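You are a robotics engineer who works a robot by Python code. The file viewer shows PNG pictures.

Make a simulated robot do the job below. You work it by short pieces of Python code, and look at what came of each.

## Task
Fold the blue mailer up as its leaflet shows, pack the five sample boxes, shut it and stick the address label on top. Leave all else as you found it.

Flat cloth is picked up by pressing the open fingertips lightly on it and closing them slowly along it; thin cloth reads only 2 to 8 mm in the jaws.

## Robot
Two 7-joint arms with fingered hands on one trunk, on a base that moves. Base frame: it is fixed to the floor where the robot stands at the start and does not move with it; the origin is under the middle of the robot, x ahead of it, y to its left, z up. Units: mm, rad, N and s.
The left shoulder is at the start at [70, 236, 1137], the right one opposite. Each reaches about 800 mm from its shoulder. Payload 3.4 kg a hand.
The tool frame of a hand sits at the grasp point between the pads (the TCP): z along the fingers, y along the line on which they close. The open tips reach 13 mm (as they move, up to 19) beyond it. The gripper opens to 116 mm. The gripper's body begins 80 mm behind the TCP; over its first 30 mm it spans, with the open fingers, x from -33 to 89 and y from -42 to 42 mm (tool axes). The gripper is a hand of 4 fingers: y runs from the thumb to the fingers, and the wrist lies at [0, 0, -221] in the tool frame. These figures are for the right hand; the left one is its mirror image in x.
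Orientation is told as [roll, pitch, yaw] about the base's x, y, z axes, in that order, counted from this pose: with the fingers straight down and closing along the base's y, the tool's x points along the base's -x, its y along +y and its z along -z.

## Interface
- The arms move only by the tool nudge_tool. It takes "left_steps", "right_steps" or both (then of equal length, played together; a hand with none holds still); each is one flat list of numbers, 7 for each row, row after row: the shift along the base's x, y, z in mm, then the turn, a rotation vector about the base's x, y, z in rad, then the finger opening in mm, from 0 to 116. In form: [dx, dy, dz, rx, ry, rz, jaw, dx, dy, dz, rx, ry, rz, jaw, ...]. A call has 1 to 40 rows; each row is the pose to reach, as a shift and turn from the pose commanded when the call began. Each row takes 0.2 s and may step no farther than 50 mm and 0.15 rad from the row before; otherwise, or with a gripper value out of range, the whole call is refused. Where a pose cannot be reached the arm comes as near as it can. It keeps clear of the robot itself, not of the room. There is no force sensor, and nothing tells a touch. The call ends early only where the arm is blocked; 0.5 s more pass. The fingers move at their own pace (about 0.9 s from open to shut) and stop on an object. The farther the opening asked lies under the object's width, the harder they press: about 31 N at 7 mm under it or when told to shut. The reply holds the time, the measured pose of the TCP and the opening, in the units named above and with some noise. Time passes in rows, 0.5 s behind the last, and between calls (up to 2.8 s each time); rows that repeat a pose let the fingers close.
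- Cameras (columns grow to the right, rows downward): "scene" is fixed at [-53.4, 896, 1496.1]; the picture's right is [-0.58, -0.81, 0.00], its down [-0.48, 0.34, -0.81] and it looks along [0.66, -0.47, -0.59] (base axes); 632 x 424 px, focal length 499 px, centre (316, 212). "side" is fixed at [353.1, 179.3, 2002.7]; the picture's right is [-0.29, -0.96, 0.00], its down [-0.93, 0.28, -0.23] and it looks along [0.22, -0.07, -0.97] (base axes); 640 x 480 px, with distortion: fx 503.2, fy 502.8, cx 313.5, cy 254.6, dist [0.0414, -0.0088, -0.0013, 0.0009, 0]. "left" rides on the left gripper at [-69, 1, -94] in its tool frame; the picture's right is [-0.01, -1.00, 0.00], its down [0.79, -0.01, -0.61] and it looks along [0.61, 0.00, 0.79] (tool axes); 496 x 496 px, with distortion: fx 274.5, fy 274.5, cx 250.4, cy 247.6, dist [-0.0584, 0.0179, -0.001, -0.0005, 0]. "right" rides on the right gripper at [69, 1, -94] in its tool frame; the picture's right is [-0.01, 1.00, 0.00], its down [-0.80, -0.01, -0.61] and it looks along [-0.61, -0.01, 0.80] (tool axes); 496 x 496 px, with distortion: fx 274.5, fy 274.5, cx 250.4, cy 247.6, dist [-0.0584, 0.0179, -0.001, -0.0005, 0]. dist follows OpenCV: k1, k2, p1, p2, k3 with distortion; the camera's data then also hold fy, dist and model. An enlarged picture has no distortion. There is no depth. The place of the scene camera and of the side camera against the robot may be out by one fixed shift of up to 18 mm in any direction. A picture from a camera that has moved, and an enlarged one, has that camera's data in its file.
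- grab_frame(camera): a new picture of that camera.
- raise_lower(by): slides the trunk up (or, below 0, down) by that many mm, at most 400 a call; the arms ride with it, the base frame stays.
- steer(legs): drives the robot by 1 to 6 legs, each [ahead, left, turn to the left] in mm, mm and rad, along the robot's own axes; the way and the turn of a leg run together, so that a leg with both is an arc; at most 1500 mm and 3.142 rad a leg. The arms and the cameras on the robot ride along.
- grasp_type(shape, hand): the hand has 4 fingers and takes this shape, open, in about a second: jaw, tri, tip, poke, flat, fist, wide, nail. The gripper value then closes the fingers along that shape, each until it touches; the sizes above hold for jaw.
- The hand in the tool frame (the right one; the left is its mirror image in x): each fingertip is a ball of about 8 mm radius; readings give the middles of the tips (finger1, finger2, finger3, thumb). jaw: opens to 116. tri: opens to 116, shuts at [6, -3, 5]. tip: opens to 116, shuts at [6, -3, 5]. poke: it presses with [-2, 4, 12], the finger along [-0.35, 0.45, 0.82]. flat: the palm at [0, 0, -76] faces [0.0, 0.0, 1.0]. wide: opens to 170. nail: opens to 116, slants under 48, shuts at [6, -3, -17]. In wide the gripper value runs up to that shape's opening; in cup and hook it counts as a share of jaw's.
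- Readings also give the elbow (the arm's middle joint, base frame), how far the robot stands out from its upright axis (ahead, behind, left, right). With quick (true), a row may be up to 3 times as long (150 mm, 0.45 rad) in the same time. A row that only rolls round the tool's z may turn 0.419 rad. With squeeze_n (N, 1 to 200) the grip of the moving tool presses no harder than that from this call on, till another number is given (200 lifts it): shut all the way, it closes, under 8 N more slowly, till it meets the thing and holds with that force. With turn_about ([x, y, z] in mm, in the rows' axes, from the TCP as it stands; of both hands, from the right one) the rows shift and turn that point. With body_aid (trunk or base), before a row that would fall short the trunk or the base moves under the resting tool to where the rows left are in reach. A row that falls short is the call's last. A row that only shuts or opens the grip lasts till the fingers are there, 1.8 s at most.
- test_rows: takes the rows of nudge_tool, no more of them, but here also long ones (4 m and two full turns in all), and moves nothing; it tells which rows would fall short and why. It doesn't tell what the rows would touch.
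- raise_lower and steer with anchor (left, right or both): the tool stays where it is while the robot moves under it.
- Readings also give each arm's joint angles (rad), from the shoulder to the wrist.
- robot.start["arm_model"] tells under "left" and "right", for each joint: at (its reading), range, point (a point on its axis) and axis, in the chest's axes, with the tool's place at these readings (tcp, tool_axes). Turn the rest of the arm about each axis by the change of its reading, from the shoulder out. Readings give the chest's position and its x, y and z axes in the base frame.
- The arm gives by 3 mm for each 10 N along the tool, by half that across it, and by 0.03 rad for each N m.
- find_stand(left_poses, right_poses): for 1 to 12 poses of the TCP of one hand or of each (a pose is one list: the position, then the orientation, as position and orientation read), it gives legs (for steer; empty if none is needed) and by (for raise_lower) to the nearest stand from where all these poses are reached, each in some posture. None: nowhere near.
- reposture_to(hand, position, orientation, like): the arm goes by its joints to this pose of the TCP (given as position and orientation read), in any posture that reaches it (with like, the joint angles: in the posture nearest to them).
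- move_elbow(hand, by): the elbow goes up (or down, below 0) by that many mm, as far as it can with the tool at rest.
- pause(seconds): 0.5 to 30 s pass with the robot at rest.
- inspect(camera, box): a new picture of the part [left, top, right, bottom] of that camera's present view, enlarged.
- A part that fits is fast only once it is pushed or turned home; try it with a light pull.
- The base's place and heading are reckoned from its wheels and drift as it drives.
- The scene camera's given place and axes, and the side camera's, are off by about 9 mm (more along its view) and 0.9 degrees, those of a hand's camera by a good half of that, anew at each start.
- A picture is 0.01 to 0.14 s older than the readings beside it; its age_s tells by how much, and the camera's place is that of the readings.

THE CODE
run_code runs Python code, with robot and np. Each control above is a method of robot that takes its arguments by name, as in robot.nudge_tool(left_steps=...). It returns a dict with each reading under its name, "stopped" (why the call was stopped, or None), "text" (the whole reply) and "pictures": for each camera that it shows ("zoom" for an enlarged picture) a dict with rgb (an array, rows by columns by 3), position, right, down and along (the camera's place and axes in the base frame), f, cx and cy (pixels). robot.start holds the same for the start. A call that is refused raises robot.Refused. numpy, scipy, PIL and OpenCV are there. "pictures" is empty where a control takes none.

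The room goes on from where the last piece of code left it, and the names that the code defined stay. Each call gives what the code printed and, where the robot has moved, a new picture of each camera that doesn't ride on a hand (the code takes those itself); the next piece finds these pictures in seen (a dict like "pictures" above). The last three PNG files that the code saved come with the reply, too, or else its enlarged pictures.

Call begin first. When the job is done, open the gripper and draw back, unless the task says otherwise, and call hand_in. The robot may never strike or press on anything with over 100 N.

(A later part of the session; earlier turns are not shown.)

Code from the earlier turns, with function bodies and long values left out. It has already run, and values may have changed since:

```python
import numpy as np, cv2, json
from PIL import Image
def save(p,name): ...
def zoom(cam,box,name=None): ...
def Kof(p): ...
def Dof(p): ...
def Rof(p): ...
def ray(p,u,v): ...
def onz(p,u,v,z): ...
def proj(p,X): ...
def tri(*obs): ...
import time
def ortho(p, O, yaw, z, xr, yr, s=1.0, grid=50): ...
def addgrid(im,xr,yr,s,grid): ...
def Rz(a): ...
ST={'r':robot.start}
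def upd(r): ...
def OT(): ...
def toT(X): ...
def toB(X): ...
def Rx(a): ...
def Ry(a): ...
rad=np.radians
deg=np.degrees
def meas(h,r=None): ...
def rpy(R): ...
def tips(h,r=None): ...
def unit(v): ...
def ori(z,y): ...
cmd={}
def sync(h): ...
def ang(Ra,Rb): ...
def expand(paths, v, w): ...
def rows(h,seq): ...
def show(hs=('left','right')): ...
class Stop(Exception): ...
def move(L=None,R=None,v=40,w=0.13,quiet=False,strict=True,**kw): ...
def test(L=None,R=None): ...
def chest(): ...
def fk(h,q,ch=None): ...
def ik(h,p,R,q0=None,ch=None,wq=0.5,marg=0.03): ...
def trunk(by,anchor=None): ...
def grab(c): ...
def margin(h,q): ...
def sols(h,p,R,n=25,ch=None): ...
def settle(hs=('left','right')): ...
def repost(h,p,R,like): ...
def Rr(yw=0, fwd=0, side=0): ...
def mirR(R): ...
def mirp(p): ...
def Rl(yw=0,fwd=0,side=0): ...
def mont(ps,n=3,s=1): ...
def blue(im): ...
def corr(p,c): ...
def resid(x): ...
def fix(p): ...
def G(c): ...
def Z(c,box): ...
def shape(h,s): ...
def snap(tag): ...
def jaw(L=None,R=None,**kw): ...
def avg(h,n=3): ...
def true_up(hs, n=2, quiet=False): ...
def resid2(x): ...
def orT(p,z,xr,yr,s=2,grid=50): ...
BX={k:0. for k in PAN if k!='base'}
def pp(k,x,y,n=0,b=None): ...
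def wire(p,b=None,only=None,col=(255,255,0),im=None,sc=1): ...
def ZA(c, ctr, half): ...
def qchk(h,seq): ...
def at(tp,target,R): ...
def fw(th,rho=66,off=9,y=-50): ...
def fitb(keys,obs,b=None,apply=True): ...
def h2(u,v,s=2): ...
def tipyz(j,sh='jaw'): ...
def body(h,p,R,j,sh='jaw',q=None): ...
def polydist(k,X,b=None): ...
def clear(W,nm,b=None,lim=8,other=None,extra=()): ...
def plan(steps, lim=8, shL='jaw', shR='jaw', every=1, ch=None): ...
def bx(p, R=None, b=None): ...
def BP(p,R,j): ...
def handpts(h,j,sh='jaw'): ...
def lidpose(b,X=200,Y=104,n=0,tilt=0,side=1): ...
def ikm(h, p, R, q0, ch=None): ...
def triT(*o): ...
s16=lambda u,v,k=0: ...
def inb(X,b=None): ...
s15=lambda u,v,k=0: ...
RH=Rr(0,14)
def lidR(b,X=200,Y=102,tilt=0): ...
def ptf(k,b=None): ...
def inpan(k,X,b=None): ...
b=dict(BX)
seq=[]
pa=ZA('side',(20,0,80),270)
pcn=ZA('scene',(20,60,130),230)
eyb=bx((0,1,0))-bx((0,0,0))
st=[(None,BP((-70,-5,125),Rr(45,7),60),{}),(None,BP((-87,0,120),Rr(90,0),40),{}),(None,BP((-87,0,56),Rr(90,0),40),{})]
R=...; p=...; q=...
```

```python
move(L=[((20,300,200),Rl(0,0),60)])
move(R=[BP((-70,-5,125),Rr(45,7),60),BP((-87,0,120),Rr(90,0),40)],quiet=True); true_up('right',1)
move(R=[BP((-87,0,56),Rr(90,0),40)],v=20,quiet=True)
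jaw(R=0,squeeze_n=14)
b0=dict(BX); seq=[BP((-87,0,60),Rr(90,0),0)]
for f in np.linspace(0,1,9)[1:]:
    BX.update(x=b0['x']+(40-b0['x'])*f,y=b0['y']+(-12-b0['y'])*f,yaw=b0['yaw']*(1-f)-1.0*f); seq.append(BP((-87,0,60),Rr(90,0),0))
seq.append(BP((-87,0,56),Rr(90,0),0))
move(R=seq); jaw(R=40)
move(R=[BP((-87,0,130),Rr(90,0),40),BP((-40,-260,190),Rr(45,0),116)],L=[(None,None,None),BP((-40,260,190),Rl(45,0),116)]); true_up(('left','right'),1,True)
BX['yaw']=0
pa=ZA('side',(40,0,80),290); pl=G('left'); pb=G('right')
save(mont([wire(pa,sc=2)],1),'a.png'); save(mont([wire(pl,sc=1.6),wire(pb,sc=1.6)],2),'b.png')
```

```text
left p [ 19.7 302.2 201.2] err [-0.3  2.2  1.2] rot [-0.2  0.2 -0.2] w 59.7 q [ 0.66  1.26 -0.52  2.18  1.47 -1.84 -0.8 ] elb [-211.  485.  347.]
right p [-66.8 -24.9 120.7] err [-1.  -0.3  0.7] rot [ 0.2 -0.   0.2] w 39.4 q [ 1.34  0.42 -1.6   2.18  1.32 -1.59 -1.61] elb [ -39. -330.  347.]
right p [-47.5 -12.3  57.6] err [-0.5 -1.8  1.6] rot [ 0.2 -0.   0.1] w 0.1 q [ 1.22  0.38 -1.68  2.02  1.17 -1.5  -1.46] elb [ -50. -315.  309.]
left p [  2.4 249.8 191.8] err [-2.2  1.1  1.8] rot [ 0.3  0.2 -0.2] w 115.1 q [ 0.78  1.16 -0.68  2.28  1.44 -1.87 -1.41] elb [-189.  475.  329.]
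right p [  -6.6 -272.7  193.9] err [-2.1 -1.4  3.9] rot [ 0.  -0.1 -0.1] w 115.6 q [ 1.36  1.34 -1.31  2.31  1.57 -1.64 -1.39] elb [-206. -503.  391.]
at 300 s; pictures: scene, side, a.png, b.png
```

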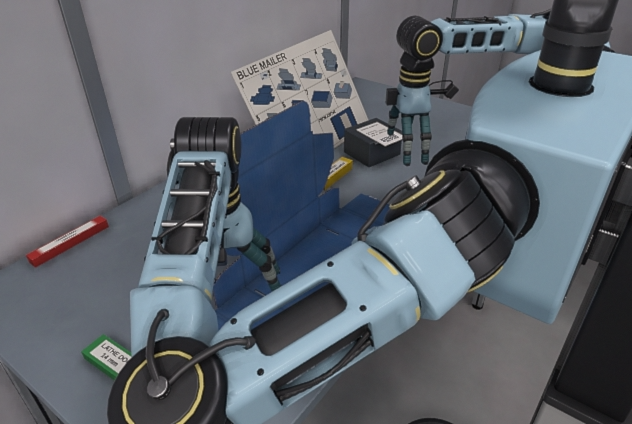

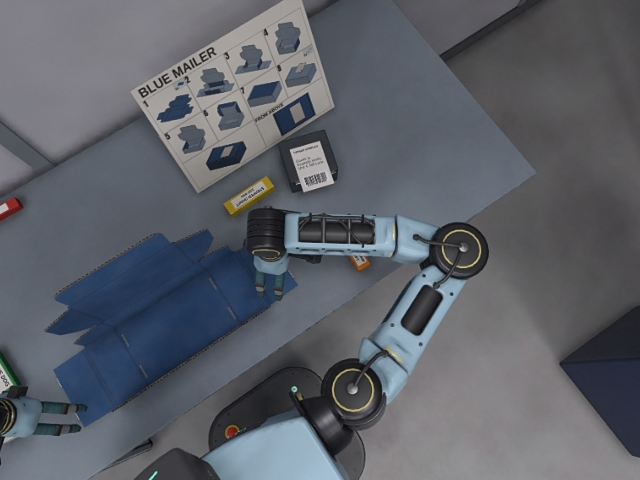

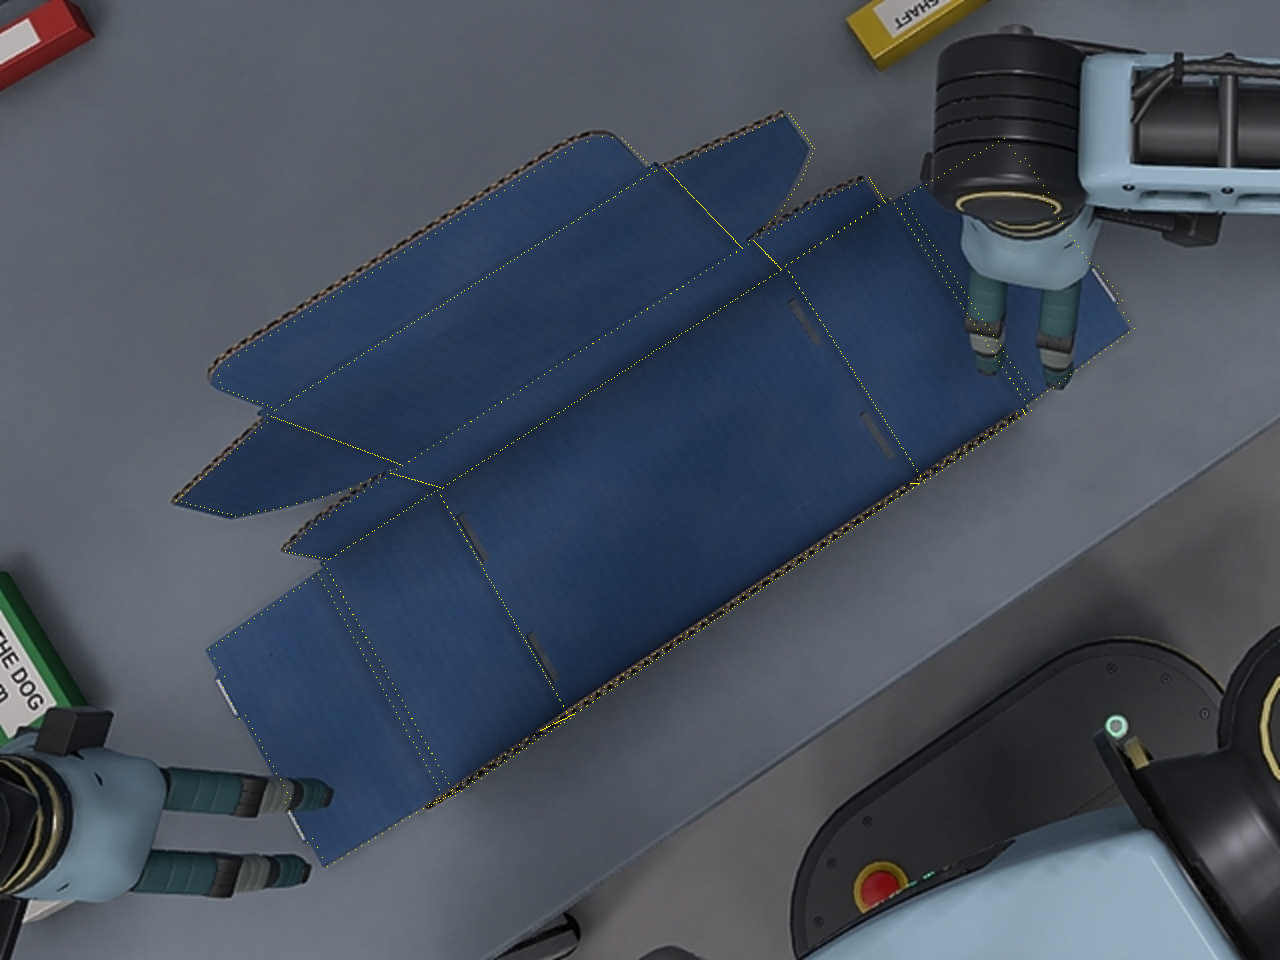

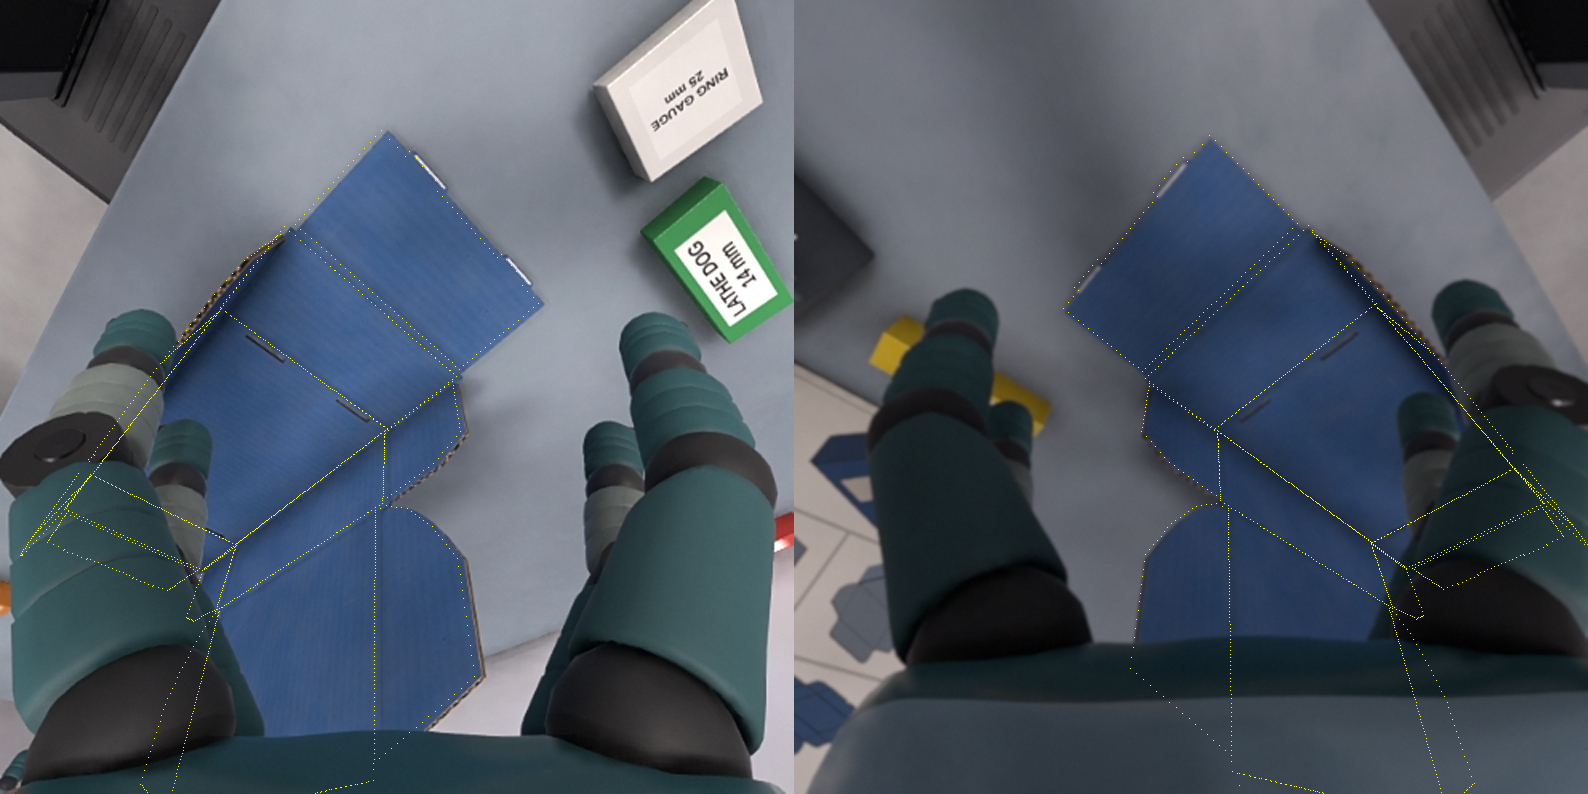

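```python
BX.update(x=41,y=-11,yaw=0,F=83,B=89,L=-3)
def M(side,P):
    # poses are written for the left hand on the left side; mirror them for the right
    p,R,j=P
    return BP(p,R,j) if side>0 else BP(mirp(p),mirR(R),j)
def holdpose(side,z,x=18,y=55,j=100): return M(side,((x,y,z),Rl(0,0),j))
RW=Rl(0,12)
def fwpush(t): return BP(at((19,0,4.7),fw(t,62,y=72),RW),RW,30)
def earF(side,ph,rho=60,z=42,off=9):
    t=rad(ph); d=np.array([np.sin(t),np.cos(t),0]); n=np.array([-np.cos(t),np.sin(t),0])
    R=Rl(-min(140,180-ph),0); tip=np.array([-81,122,z])+rho*d+off*n
    return M(side,(at((-19,0,4),tip,R),R,0))
def earB(side,ph,rho=60,z=36,off=9):
    t=rad(ph); d=np.array([-np.sin(t),np.cos(t),0]); n=np.array([np.cos(t),np.sin(t),0])
    R=Rl(-np.interp(ph,[0,130],[45,65]),0); tip=np.array([81.5,122,z])+rho*d+off*n
    return M(side,(at((-19,66,4.7),tip,R),R,116))
def up(P,dz,dx=0,dy=0): return (P[0]+np.array([dx,dy,dz],float),P[1],P[2])
_plan=plan
def planq(steps,skip=('tipT-base','tipF-base','distT-base','distF-base','tipT-table','tipF-table','distT-table','distF-table'),lim=6,shL='jaw',shR='jaw'):
    q={h:np.array(ST['r'][h+'_joint angles']) for h in cmd}; cur={h:list(cmd[h]) for h in cmd}; b=dict(BX); sh={'left':shL,'right':shR}
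    for n,(L,Rg,db) in enumerate(steps):
        b.update(db or {}); Bd={}; es={}
        for h,ps_ in (('left',L),('right',Rg)):
            if ps_ is not None:
                cur[h]=[cur[h][i] if ps_[i] is None else ps_[i] for i in range(3)]; cur[h][0]=np.array(cur[h][0],float)
                q[h],es[h]=ikm(h,cur[h][0],cur[h][1],q[h])
            Bd[h]=body(h,*cur[h],sh[h],q[h])
        for h in cmd:
            c=clear(*Bd[h],b,lim,other=Bd['right'] if h=='left' else None); c={k:v for k,v in c.items() if k not in skip}
            if h in es or c: print(n,h[0],db or '',('e%.0f m%.2f q7 %.1f'%(es[h],margin(h,q[h]),q[h][6])) if h in es else '',c)
st=[(None,holdpose(-1,11),{})]
for t in (75,100,130): st.append((fwpush(t),None,{'F':max(t,83)}))
st.append((up(earF(1,-20),90),None,{'F':88}))
for t in (-20,0,30,60,90,128): st.append((earF(1,t),None,{'EFl':max(t,0)}))
st.append((up(earB(1,-15),0,0,60),None,{'EFl':88}))
for t in (-15,0,30,60,90,110,128): st.append((earB(1,t),None,{'EBl':max(t,0)}))
planq(st)
```

```text
0 r  e0 m0.60 q7 -0.3 {'tipT-Sr': 4.0}
1 l {'F': 83} e0 m0.12 q7 0.4 {}
1 r {'F': 83}  {'tipT-Sr': 4.0}
2 l {'F': 100} e0 m0.18 q7 0.3 {'tipT-F': 0.0, 'distT-F': 3.0, 'tipF-F': 0.0, 'distF-F': 3.0}
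2 r {'F': 100}  {'tipT-Sr': 4.0}
3 l {'F': 130} e0 m0.28 q7 0.2 {'tipT-F': 0.0, 'tipF-F': 0.0}
3 r {'F': 130}  {'tipT-Sr': 4.0}
4 l {'F': 88} e16 m0.02 q7 2.3 {}
4 r {'F': 88}  {'tipT-Sr': 4.0}
5 l {'EFl': 0} e0 m0.08 q7 2.3 {'distF-EFl': 3.0}
5 r {'EFl': 0}  {'tipT-Sr': 4.0}
6 l {'EFl': 0} e0 m0.14 q7 2.2 {'tipT-EFl': 2.0, 'distT-EFl': 5.0, 'tipF-EFl': -5.0, 'distF-EFl': -9.0}
6 r {'EFl': 0}  {'tipT-Sr': 4.0}
7 l {'EFl': 30} e0 m0.25 q7 2.2 {'tipT-EFl': -0.0, 'distT-EFl': 0.0, 'tipF-EFl': -2.0, 'distF-EFl': -5.0}
7 r {'EFl': 30}  {'tipT-Sr': 4.0}
8 l {'EFl': 60} e0 m0.37 q7 1.8 {'tipT-EFl': -1.0, 'distT-EFl': -2.0, 'tipF-EFl': -1.0, 'distF-EFl': -1.0}
8 r {'EFl': 60}  {'tipT-Sr': 4.0}
9 l {'EFl': 90} e0 m0.48 q7 1.3 {'tipT-EFl': 0.0, 'distT-EFl': -0.0, 'tipF-EFl': 0.0, 'distF-EFl': -0.0}
9 r {'EFl': 90}  {'tipT-Sr': 4.0}
10 l {'EFl': 128} e0 m0.55 q7 0.7 {'tipT-EFl': 1.0, 'distT-EFl': 1.0, 'tipF-EFl': 1.0, 'distF-EFl': 1.0}
10 r {'EFl': 128}  {'tipT-Sr': 4.0}
11 l {'EFl': 88} e0 m0.68 q7 -0.1 {}
11 r {'EFl': 88}  {'tipT-Sr': 4.0}
12 l {'EBl': 0} e0 m0.69 q7 0.1 {'palm-Dl': 5.0}
12 r {'EBl': 0}  {'tipT-Sr': 4.0}
13 l {'EBl': 0} e0 m0.68 q7 0.1 {'tipF-EBl': -1.0, 'distF-EBl': -3.0}
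13 r {'EBl': 0}  {'tipT-Sr': 4.0}
14 l {'EBl': 30} e0 m0.61 q7 0.3 {'tipF-EBl': -0.0, 'distF-EBl': -2.0}
14 r {'EBl': 30}  {'tipT-Sr': 4.0}
15 l {'EBl': 60} e0 m0.49 q7 0.5 {'tipF-EBl': -0.0, 'distF-EBl': -1.0}
15 r {'EBl': 60}  {'tipT-Sr': 4.0}
16 l {'EBl': 90} e0 m0.44 q7 0.7 {'tipF-EBl': 0.0, 'distF-EBl': -0.0}
16 r {'EBl': 90}  {'tipT-Sr': 4.0}
17 l {'EBl': 110} e0 m0.45 q7 0.8 {'tipF-EBl': 0.0, 'distF-EBl': 0.0}
17 r {'EBl': 110}  {'tipT-Sr': 4.0}
18 l {'EBl': 128} e0 m0.49 q7 0.9 {'tipF-EBl': 0.0, 'distF-EBl': 1.0}
18 r {'EBl': 128}  {'tipT-Sr': 4.0}
at 300 s; pictures: none, as the robot has not moved
```

```python
trunk(80); settle()
def hold(side,press=4.5,x=18,y=55,j=100,top=125):
    h='left' if side>0 else 'right'; k='L' if side>0 else 'R'
    move(**{k:[holdpose(side,top,x-15,y+40,j),holdpose(side,top-10,x,y,j),holdpose(side,32,x,y,j)]},quiet=True,squeeze_n=2); true_up(h,1,True)
    move(**{k:[holdpose(side,17,x,y,j),holdpose(side,14.6-press,x,y,j)]},v=6)
def unhold(side,x=18,y=55,j=100,top=125):
    k='L' if side>0 else 'R'
    move(**{k:[holdpose(side,30,x,y,j),holdpose(side,top-10,x,y,j),holdpose(side,top+20,x-25,y+60,j)]},v=25,quiet=True)
move(R=[M(-1,((-20,200,170),Rl(0,0),100))],quiet=True)
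hold(-1)
move(L=[up(fwpush(65),110,0,60),up(fwpush(65),60),fwpush(65)],quiet=True); true_up('left',1)
move(L=[fwpush(t) for t in list(range(70,126,5))+[128,130]]); t=inb(tips('left')); print(t)
def fwang(t): d=np.array([t[0]+81,t[2]-1]); return deg(np.arctan2(d[1],-d[0])+np.arcsin(8.9/np.linalg.norm(d)))
print([fwang(a) for a in t])
move(L=[fwpush(t) for t in range(120,69,-10)]+[up(fwpush(70),90),BP((-81,200,150),Rl(90,5),116)],quiet=True); true_up('left',1,True)
BX['F']=88; pl=G('left'); save(wire(pl,sc=2),'a.png')
```

```text
right p [ 57.2 -65.8  14.6] err [-1.8  0.2  4.5] rot [-0.2  0.1 -0.3] w 99.8 q [ 1.01  0.39 -1.65  1.48  1.06 -1.26 -0.37] elb [ -74. -318.  342.]
left p [-43.4 177.9 209.3] err [ 50.5 116.9 155.3] rot [  2.4   5.4 -21.7] w 28.0 q [ 0.6   1.05 -0.85  2.52  1.08 -1.76 -0.72] elb [-188.  456.  367.]
left p [ 24.2 178.6 209.1] err [ 50.8 117.6 154.2] rot [  2.2   5.7 -21.7] w 30.9 q [ 0.72  0.92 -0.86  2.26  1.09 -1.78 -0.87] elb [-158.  435.  359.]
[[-42.703 175.165 202.465]
 [ -7.773 161.245 206.329]
 [  9.675 202.608 207.57 ]
 [-25.054 218.487 204.087]]
[np.float64(103.25037918298945), np.float64(111.96782737881087), np.float64(115.96040990187733), np.float64(107.82317460581456)]
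at 323 s; pictures: scene, side, a.png
```

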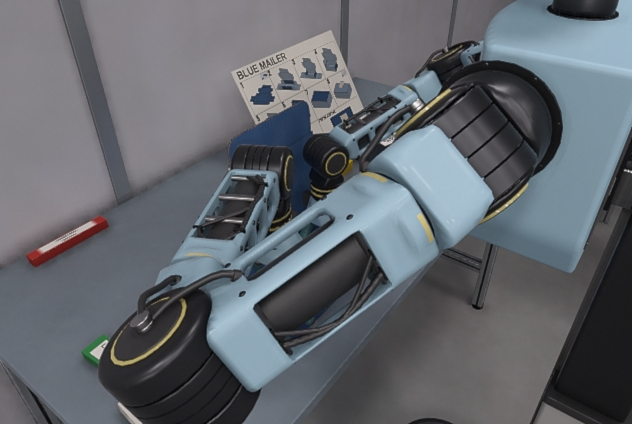

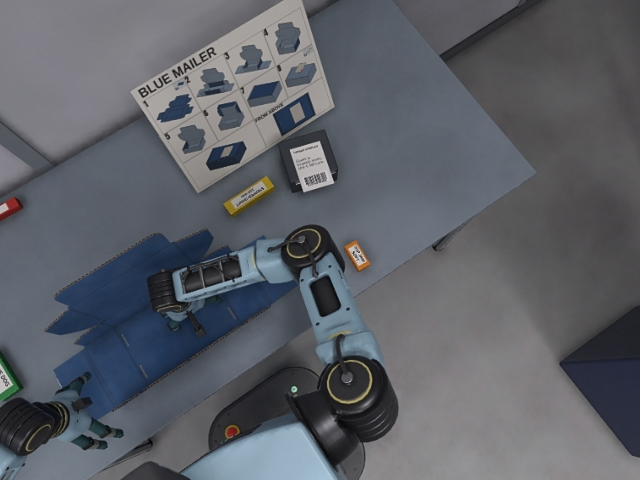

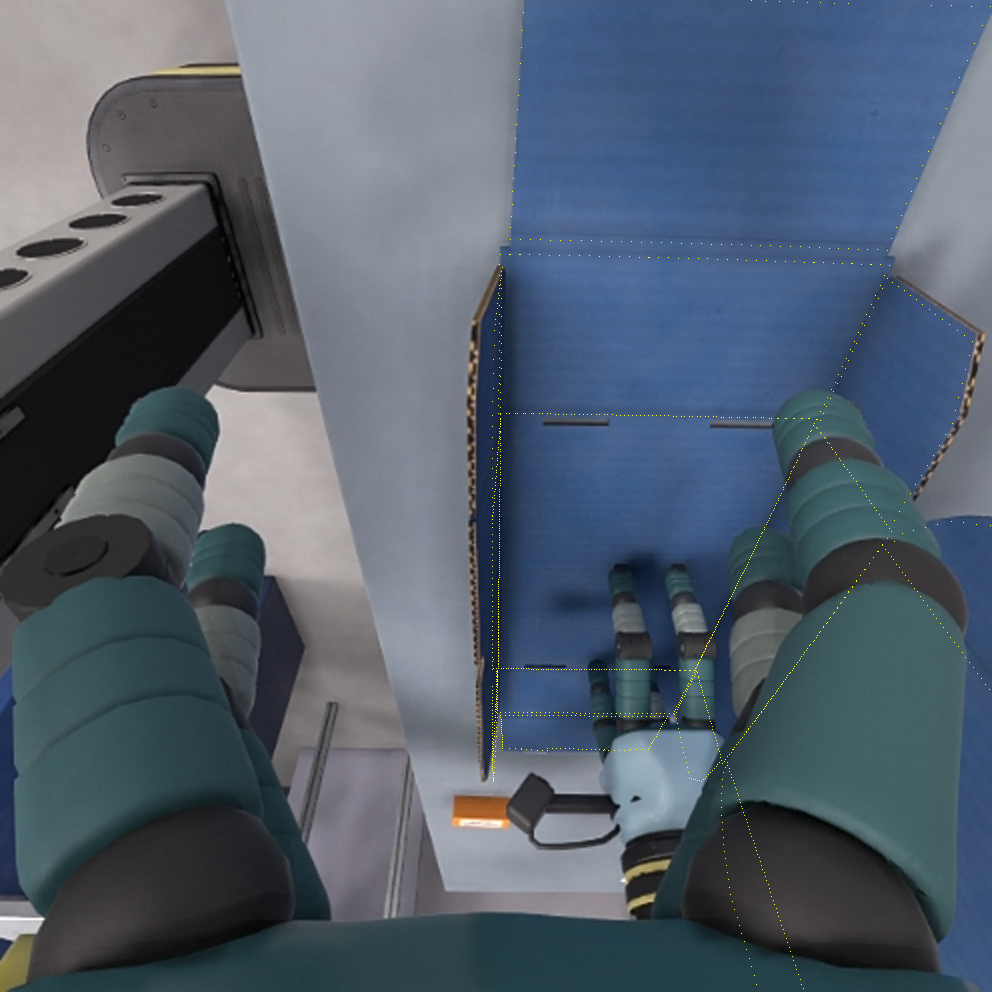

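```python
def move(L=None,R=None,v=40,w=0.13,quiet=False,strict=True,tol=14,**kw):
    paths={h:p for h,p in (('left',L),('right',R)) if p is not None}
    ex=expand(paths,v,w); n=len(next(iter(ex.values()))); i=0
    while i<n:
        m=min(40,n-i)
        for h in ex:
            for k in range(m):
                if ang(cmd[h][1],ex[h][i+k][1])>2.6: m=k;break
        a={h+'_steps':rows(h,ex[h][i:i+m]) for h in ex}
        if any(np.linalg.norm(ex[h][i+k][0]-cmd[h][0])>3 or ang(ex[h][i+k][1],cmd[h][1])>.03 for h in ex for k in range(m)):
            t=robot.test_rows(**a)['text']
            if 'would fall short' in t: print('NOT MOVED (row offset %d):'%i,t[:500]); raise Stop('reach')
        r=upd(robot.nudge_tool(**a,**kw))
        for h in ex: cmd[h]=list(ex[h][i+m-1])
        off=max(np.linalg.norm(meas(h)[0]-cmd[h][0]) for h in ex)
        head=r['text'].split('time:')[0].strip()
        if head: print('NOTE',head[:400])
        if r['stopped'] or off>tol:
            print('STOPPED:',r['stopped'],off); print(r['text'][:300],'...',r['text'][-300:]); show(tuple(ex))
            for h in ex: sync(h)
            if strict: raise Stop(r['stopped'])
            return r
        i+=m
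    if not quiet: show(tuple(ex))
    return r
BX['F']=83; settle(('left',)); show()
RW=Rl(0,4)
def fwpush(t): return BP(at((19,0,4.7),fw(t,62,y=75),RW),RW,30)
move(L=[BP((-95,130,115),Rl(30,2),40),up(fwpush(70),45,0,10),fwpush(70)],quiet=True); true_up('left',1)
move(L=[fwpush(t) for t in list(range(75,126,5))+[128,130]]); t=inb(tips('left')); print(t,[fwang(a) for a in t])
move(L=[fwpush(t) for t in range(120,69,-10)]+[up(fwpush(72),50),BP((-81,190,125),Rl(90,5),116)],quiet=True); true_up('left',1,True)
BX['F']=88; pl=G('left'); save(wire(pl,sc=2),'a.png')
```

```text
left p [-38.5 187.4 147.9] err [0. 0. 0.] rot [0. 0. 0.] w 115.7 q [ 0.67  1.14 -1.07  2.35  1.12 -1.49 -2.02] elb [-193.  466.  384.]
right p [ 57.8 -64.6  15. ] err [-1.2  1.4  4.9] rot [ 0.   0.1 -0.3] w 99.7 q [ 1.01  0.39 -1.65  1.49  1.06 -1.26 -0.37] elb [ -74. -322.  342.]
left p [-90.7  62.5  59. ] err [-1.7 -1.5 -0.5] rot [ 0.  -0.1  0.1] w 30.4 q [ 0.38  0.57 -1.23  2.17  0.47 -1.7  -0.24] elb [-195.  354.  257.]
left p [-27.6  62.1  58.7] err [-1.3 -1.9  1.1] rot [-0.2 -0.1  0. ] w 30.4 q [ 0.47  0.52 -1.15  2.    0.57 -1.67 -0.36] elb [-164.  345.  268.]
[[-86.941  50.064  52.654]
 [-49.542  50.774  55.412]
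 [-49.409  95.872  54.786]
 [-86.508  96.062  52.046]] [np.float64(93.29512249980672), np.float64(128.174378495298), np.float64(128.6307483896434), np.float64(93.8235171136646)]
at 337 s; pictures: scene, side, a.png
```

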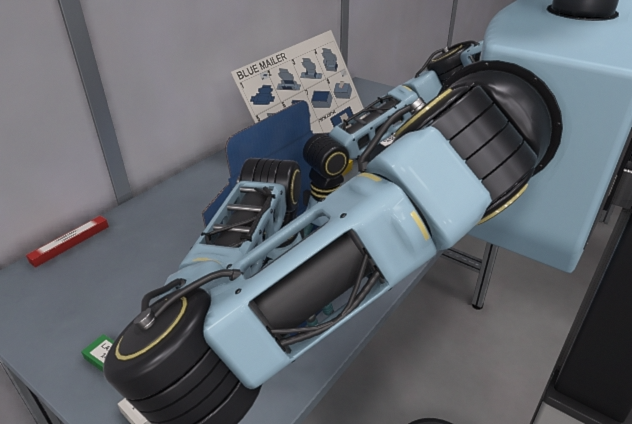

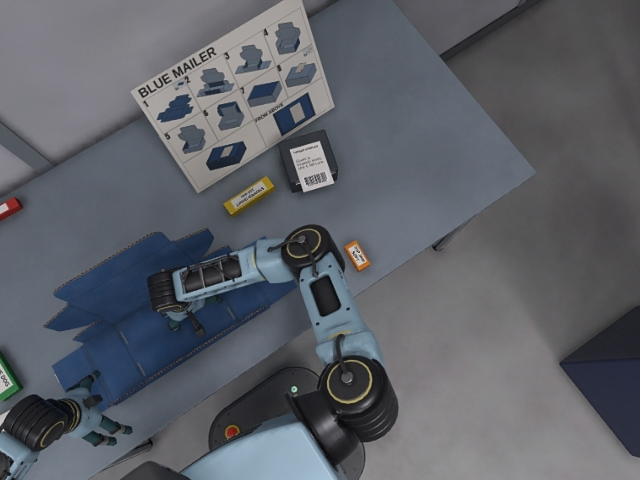

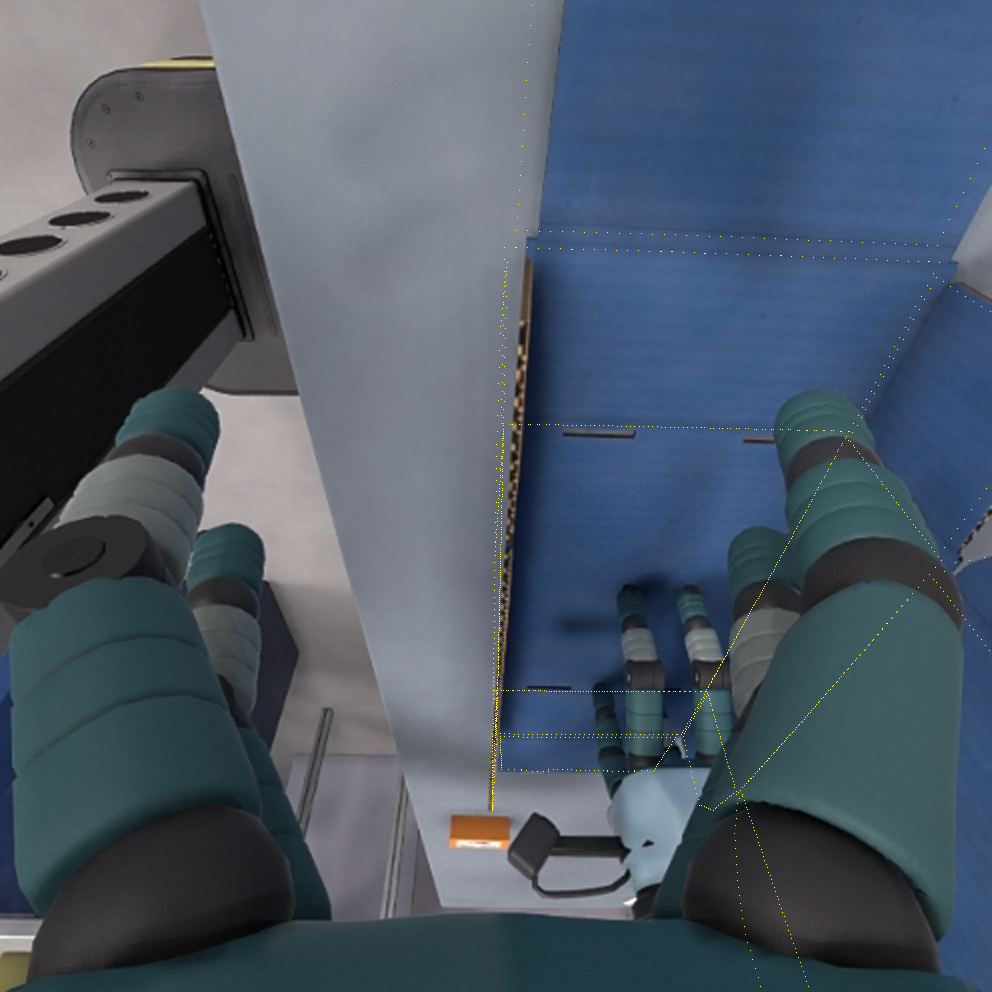

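```python
fitb(['x','y','yaw','F'],[(pl,k,h2(*a)) for k,a in [(('Sl',-82,203.5),(527,237)),(('Sl',82,203.5),(959,261)),(('EFl',-141,199),(522,322)),(('EFr',-141,-199),(492,805)),(('base',-43,119.5),(599,434)),(('base',-43,-119.5),(548,688))]])
pa=ZA('side',(40,0,80),290)
save(mont([wire(pl,sc=1.6),wire(pa,sc=1.6)],2),'a.png')
```

```text
{'x': 45.0, 'y': -9.5, 'yaw': -1.1, 'F': 87.1} resid mm [-0.4  0.8 -0.3  0.9  0.4  0.5 -0.3 -1.6 -0.3 -1.5  1.  -1.9]
at 337 s; pictures: none, as the robot has not moved
```

```python
import os
print(os.listdir('.')[-10:], os.path.getmtime('a.png'), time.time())
save(mont([wire(pl,sc=1.6),wire(pa,sc=1.6)],2),'d.png')
```

```text
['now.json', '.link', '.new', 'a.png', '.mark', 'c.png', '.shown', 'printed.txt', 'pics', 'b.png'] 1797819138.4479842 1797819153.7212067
at 337 s; pictures: none, as the robot has not moved
```

```python
def save(p,name):
    im=np.asarray(p['rgb'] if isinstance(p,dict) else p).astype(np.uint8); m=max(im.shape[:2])
    if m>1900: im=cv2.resize(im,None,fx=1900/m,fy=1900/m,interpolation=cv2.INTER_AREA)
    Image.fromarray(im).save(name)
def row(ims):
    ims=[np.asarray(p['rgb'] if isinstance(p,dict) else p).astype(np.uint8) for p in ims]; H=max(i.shape[0] for i in ims)
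    return np.hstack([np.vstack([i,np.zeros((H-i.shape[0],i.shape[1],3),np.uint8)]) for i in ims])
save(row([wire(pl,sc=1.6),wire(pa,sc=1.6)]),'a.png')
```

```text
at 337 s; pictures: a.png
```

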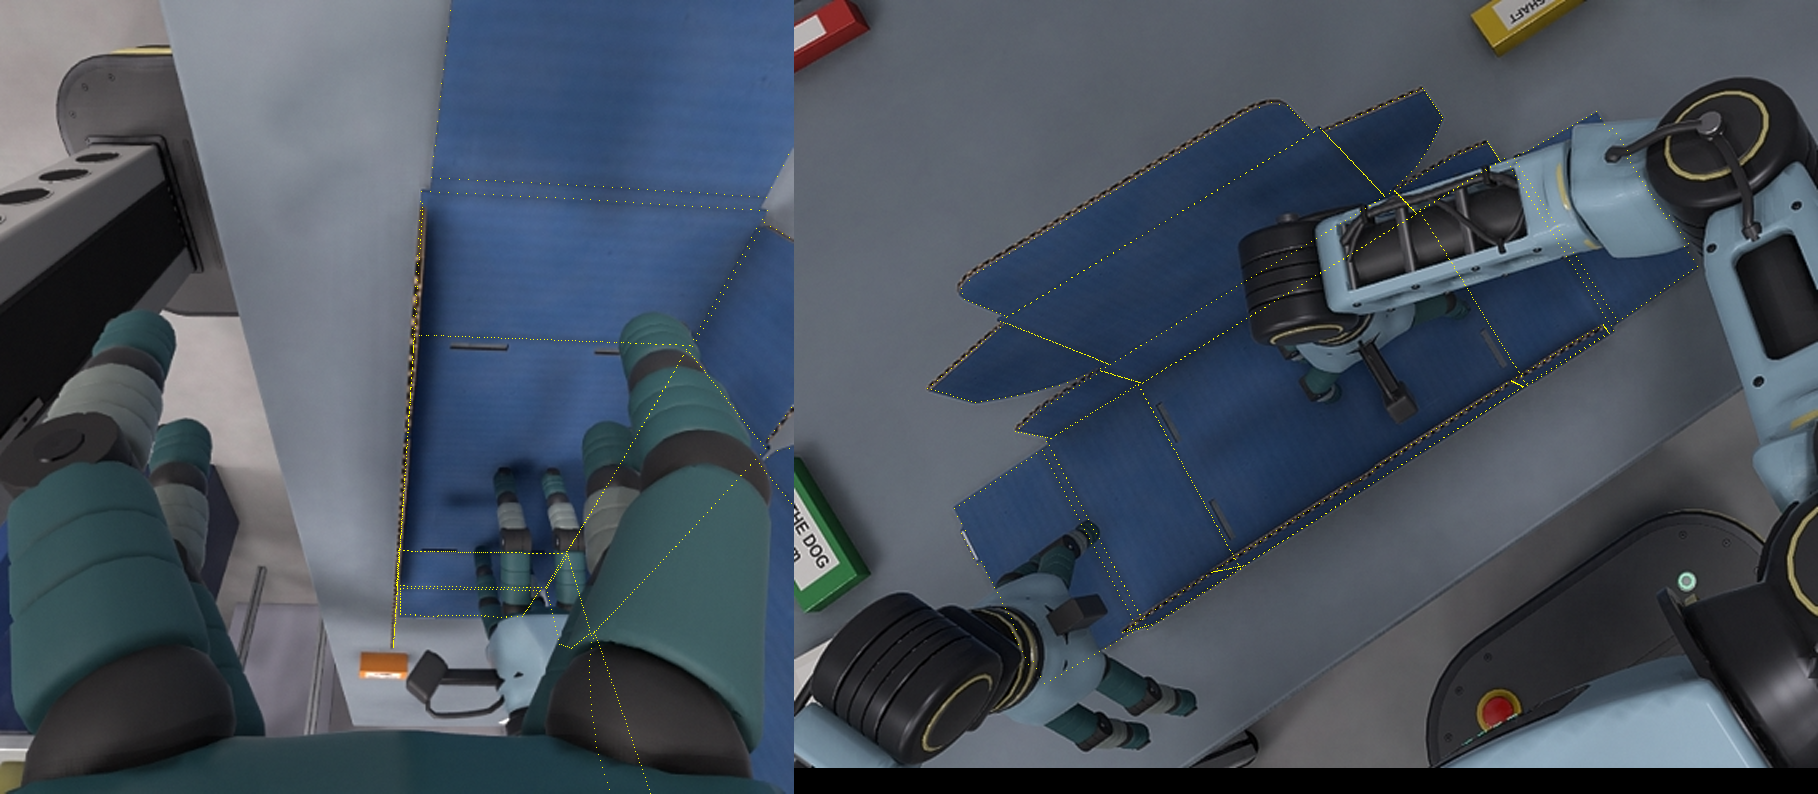

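```python
move(R=[(cmd['right'][0]+[0,0,-2],None,None)],quiet=True)
move(L=[BP((-60,200,120),Rl(0,0),0),BP((-70,200,115),Rl(-90,0),0),BP((-100,195,112),Rl(-140,0),0),up(earF(1,-32),60),earF(1,-32)],quiet=True,squeeze_n=3); true_up('left',1)
move(L=[earF(1,t) for t in list(range(-24,121,8))+[124,127]]); t=inb(tips('left')); print(t)
BX['EFl']=127; a=[wire(G('left'),sc=1.3)]
move(L=[earF(1,t) for t in range(120,59,-10)]+[up(earF(1,60),70)],quiet=True)
BX['EFl']=87; pl=G('left'); pa=ZA('side',bx((0,60,40)),190)
save(row(a+[wire(pl,sc=1.3)]),'a.png'); save(wire(pa,sc=2),'b.png')
```

```text
left p [-86.8 172.   45.4] err [-0.3 -1.3 -0.6] rot [-0.2 -0.3  0.2] w 0.0 q [ 0.02  0.84 -0.8   2.25  0.56 -1.58  1.86] elb [-267.  420.  285.]
left p [31.  96.4 45.4] err [ 0.1 -2.7 -0.6] rot [-0.4 -0.   0.3] w 0.0 q [ 0.62  0.56 -1.15  1.78  0.78 -1.56  0.4 ] elb [-137.  351.  291.]
[[-21.177  85.919  40.832]
 [  0.303 117.427  40.634]
 [-10.26  124.672  40.472]
 [-31.279  92.946  40.673]]
at 357 s; pictures: scene, side, a.png, b.png
```

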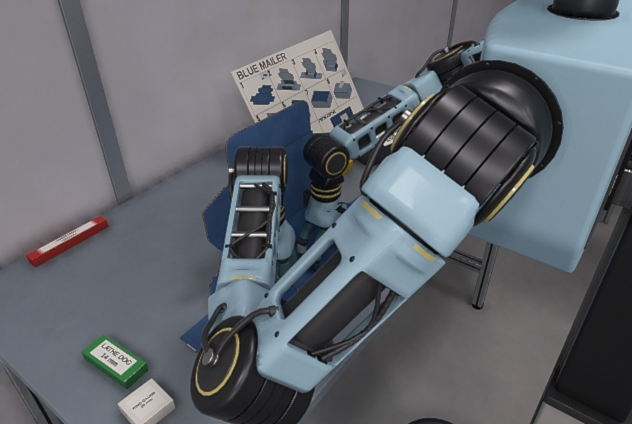

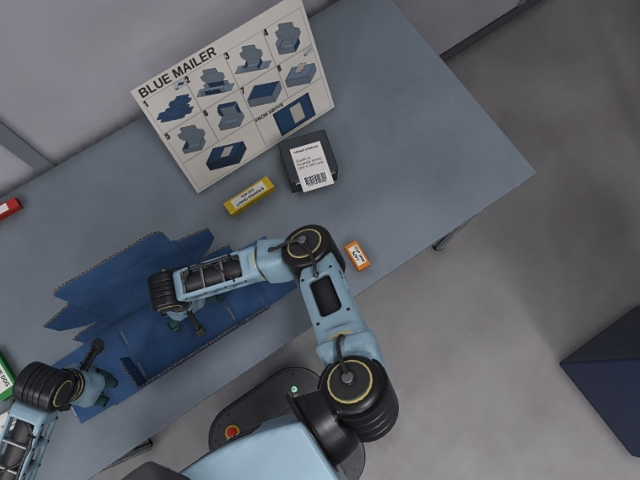

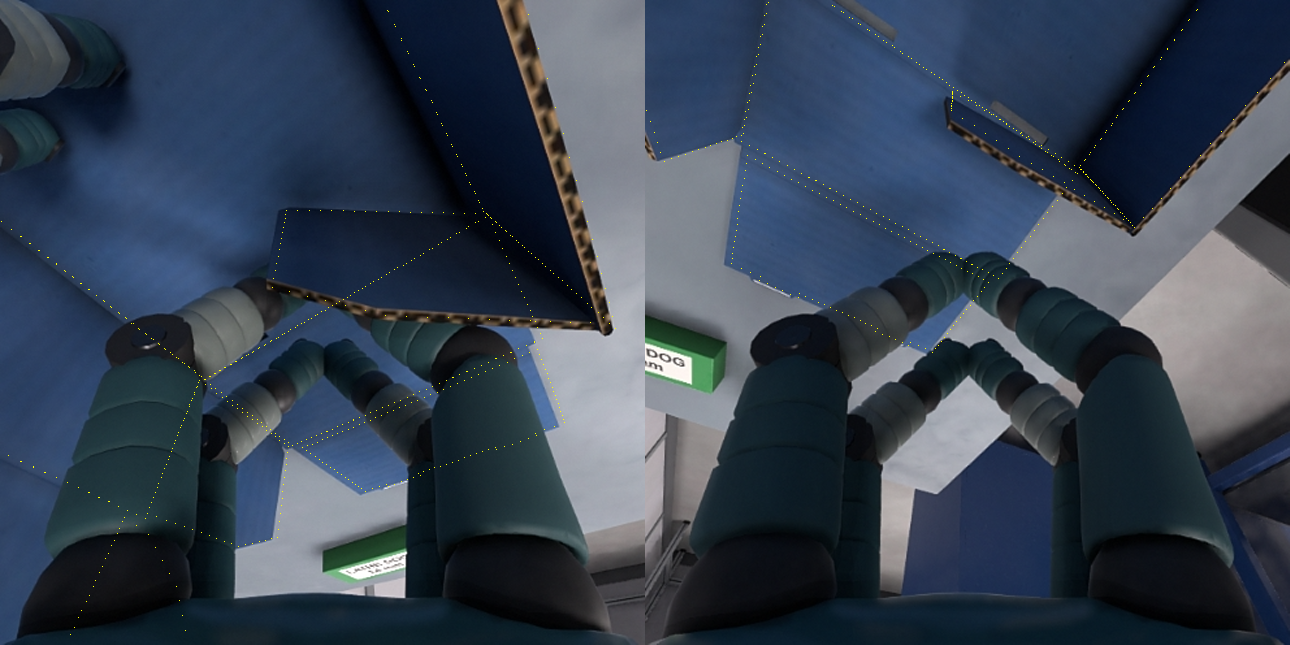

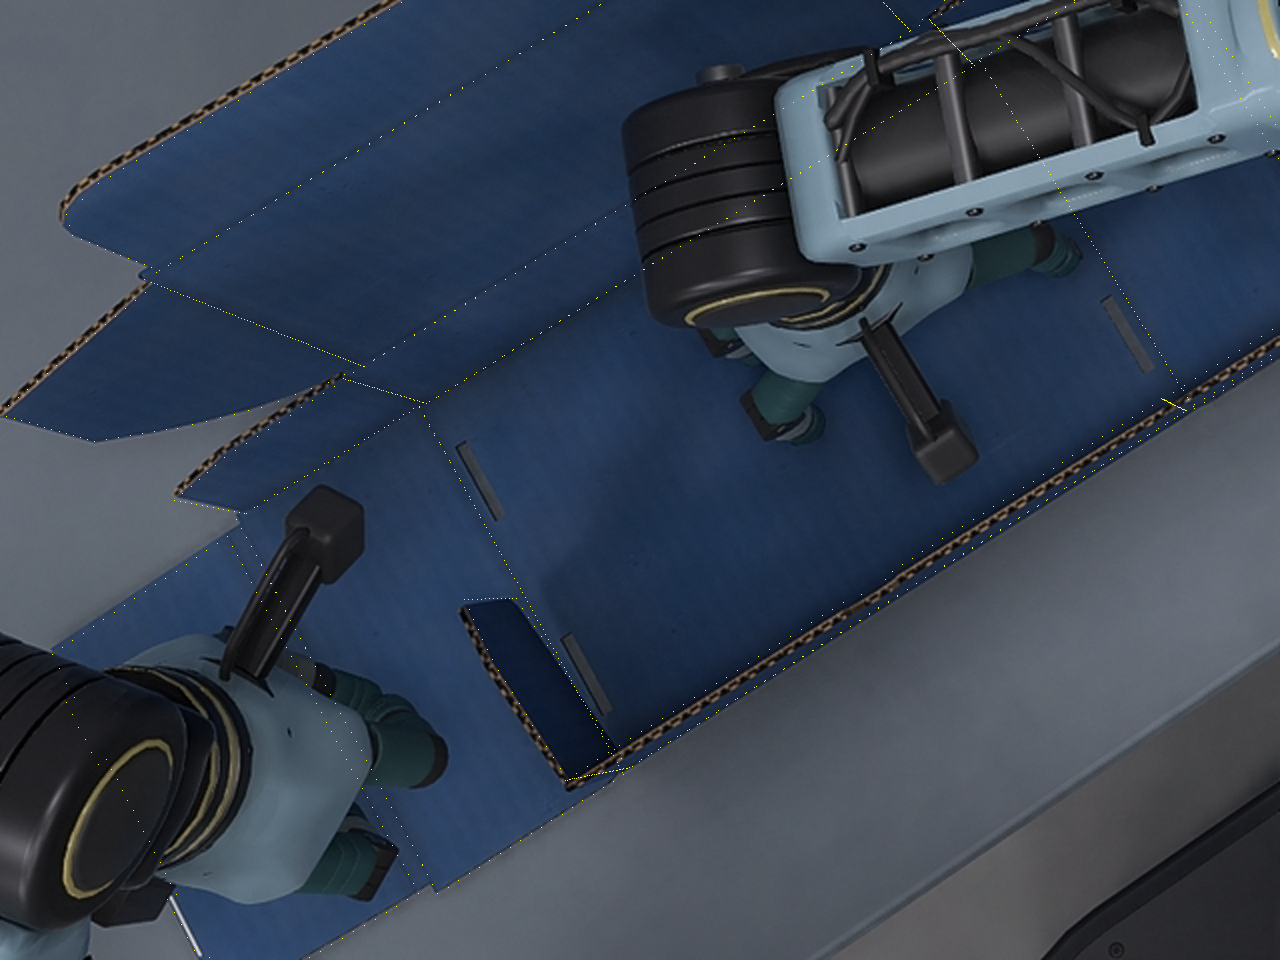

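```python
BX.update(EFl=86.5,F=86)
st=[(up(earB(1,-10),70,-20,80),None,{}),(up(earB(1,-10),0,0,70),None,{}),(up(earB(1,-10),0,0,35),None,{}),(earB(1,-10),None,{})]
planq(st)
move(L=[up(earB(1,-10),70,-20,80),up(earB(1,-10),0,0,70)],quiet=True); true_up('left',1)
move(L=[earB(1,-10)],v=20,quiet=True)
move(L=[earB(1,t) for t in list(range(-4,121,8))+[124,128]]); t=inb(tips('left')); print(t)
BX['EBl']=128; a=[wire(G('left'),sc=1.3)]
move(L=[earB(1,t) for t in range(120,59,-10)]+[up(earB(1,60),10,-10,20),BP((0,215,125),Rl(20,0),116),BP((0,190,135),Rl(90,0),116)],quiet=True); true_up('left',1,True)
BX['EBl']=87; pl=G('left'); pa=ZA('side',bx((0,60,40)),190)
save(row(a+[wire(pl,sc=2)]),'a.png'); save(wire(pa,sc=2),'b.png')
```

```text
0 l  e0 m0.58 q7 -0.2 {}
0 r   {'tipT-Sr': 2.0}
1 l  e0 m0.70 q7 -0.3 {}
1 r   {'tipT-Sr': 2.0}
2 l  e0 m0.68 q7 -0.2 {}
2 r   {'tipT-Sr': 2.0}
3 l  e0 m0.65 q7 -0.1 {}
3 r   {'tipT-Sr': 2.0}
left p [117.  300.6  42.5] err [-0.1  1.8  1.8] rot [-0.1 -0.2  0.2] w 114.7 q [ 0.6   0.82 -0.87  1.47  0.98 -1.41 -0.33] elb [-162.  416.  329.]
left p [ 26.7 129.   44.9] err [1.9 0.5 4.2] rot [ 0.3  0.1 -0. ] w 114.7 q [ 0.48  0.6  -0.99  1.83  0.72 -1.61  0.49] elb [-167.  365.  278.]
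[[ 30.192  92.762  39.361]
 [ 47.004 126.838  41.21 ]
 [-72.568 183.694  41.241]
 [-88.241 148.742  40.284]]
at 375 s; pictures: scene, side, a.png, b.png
```

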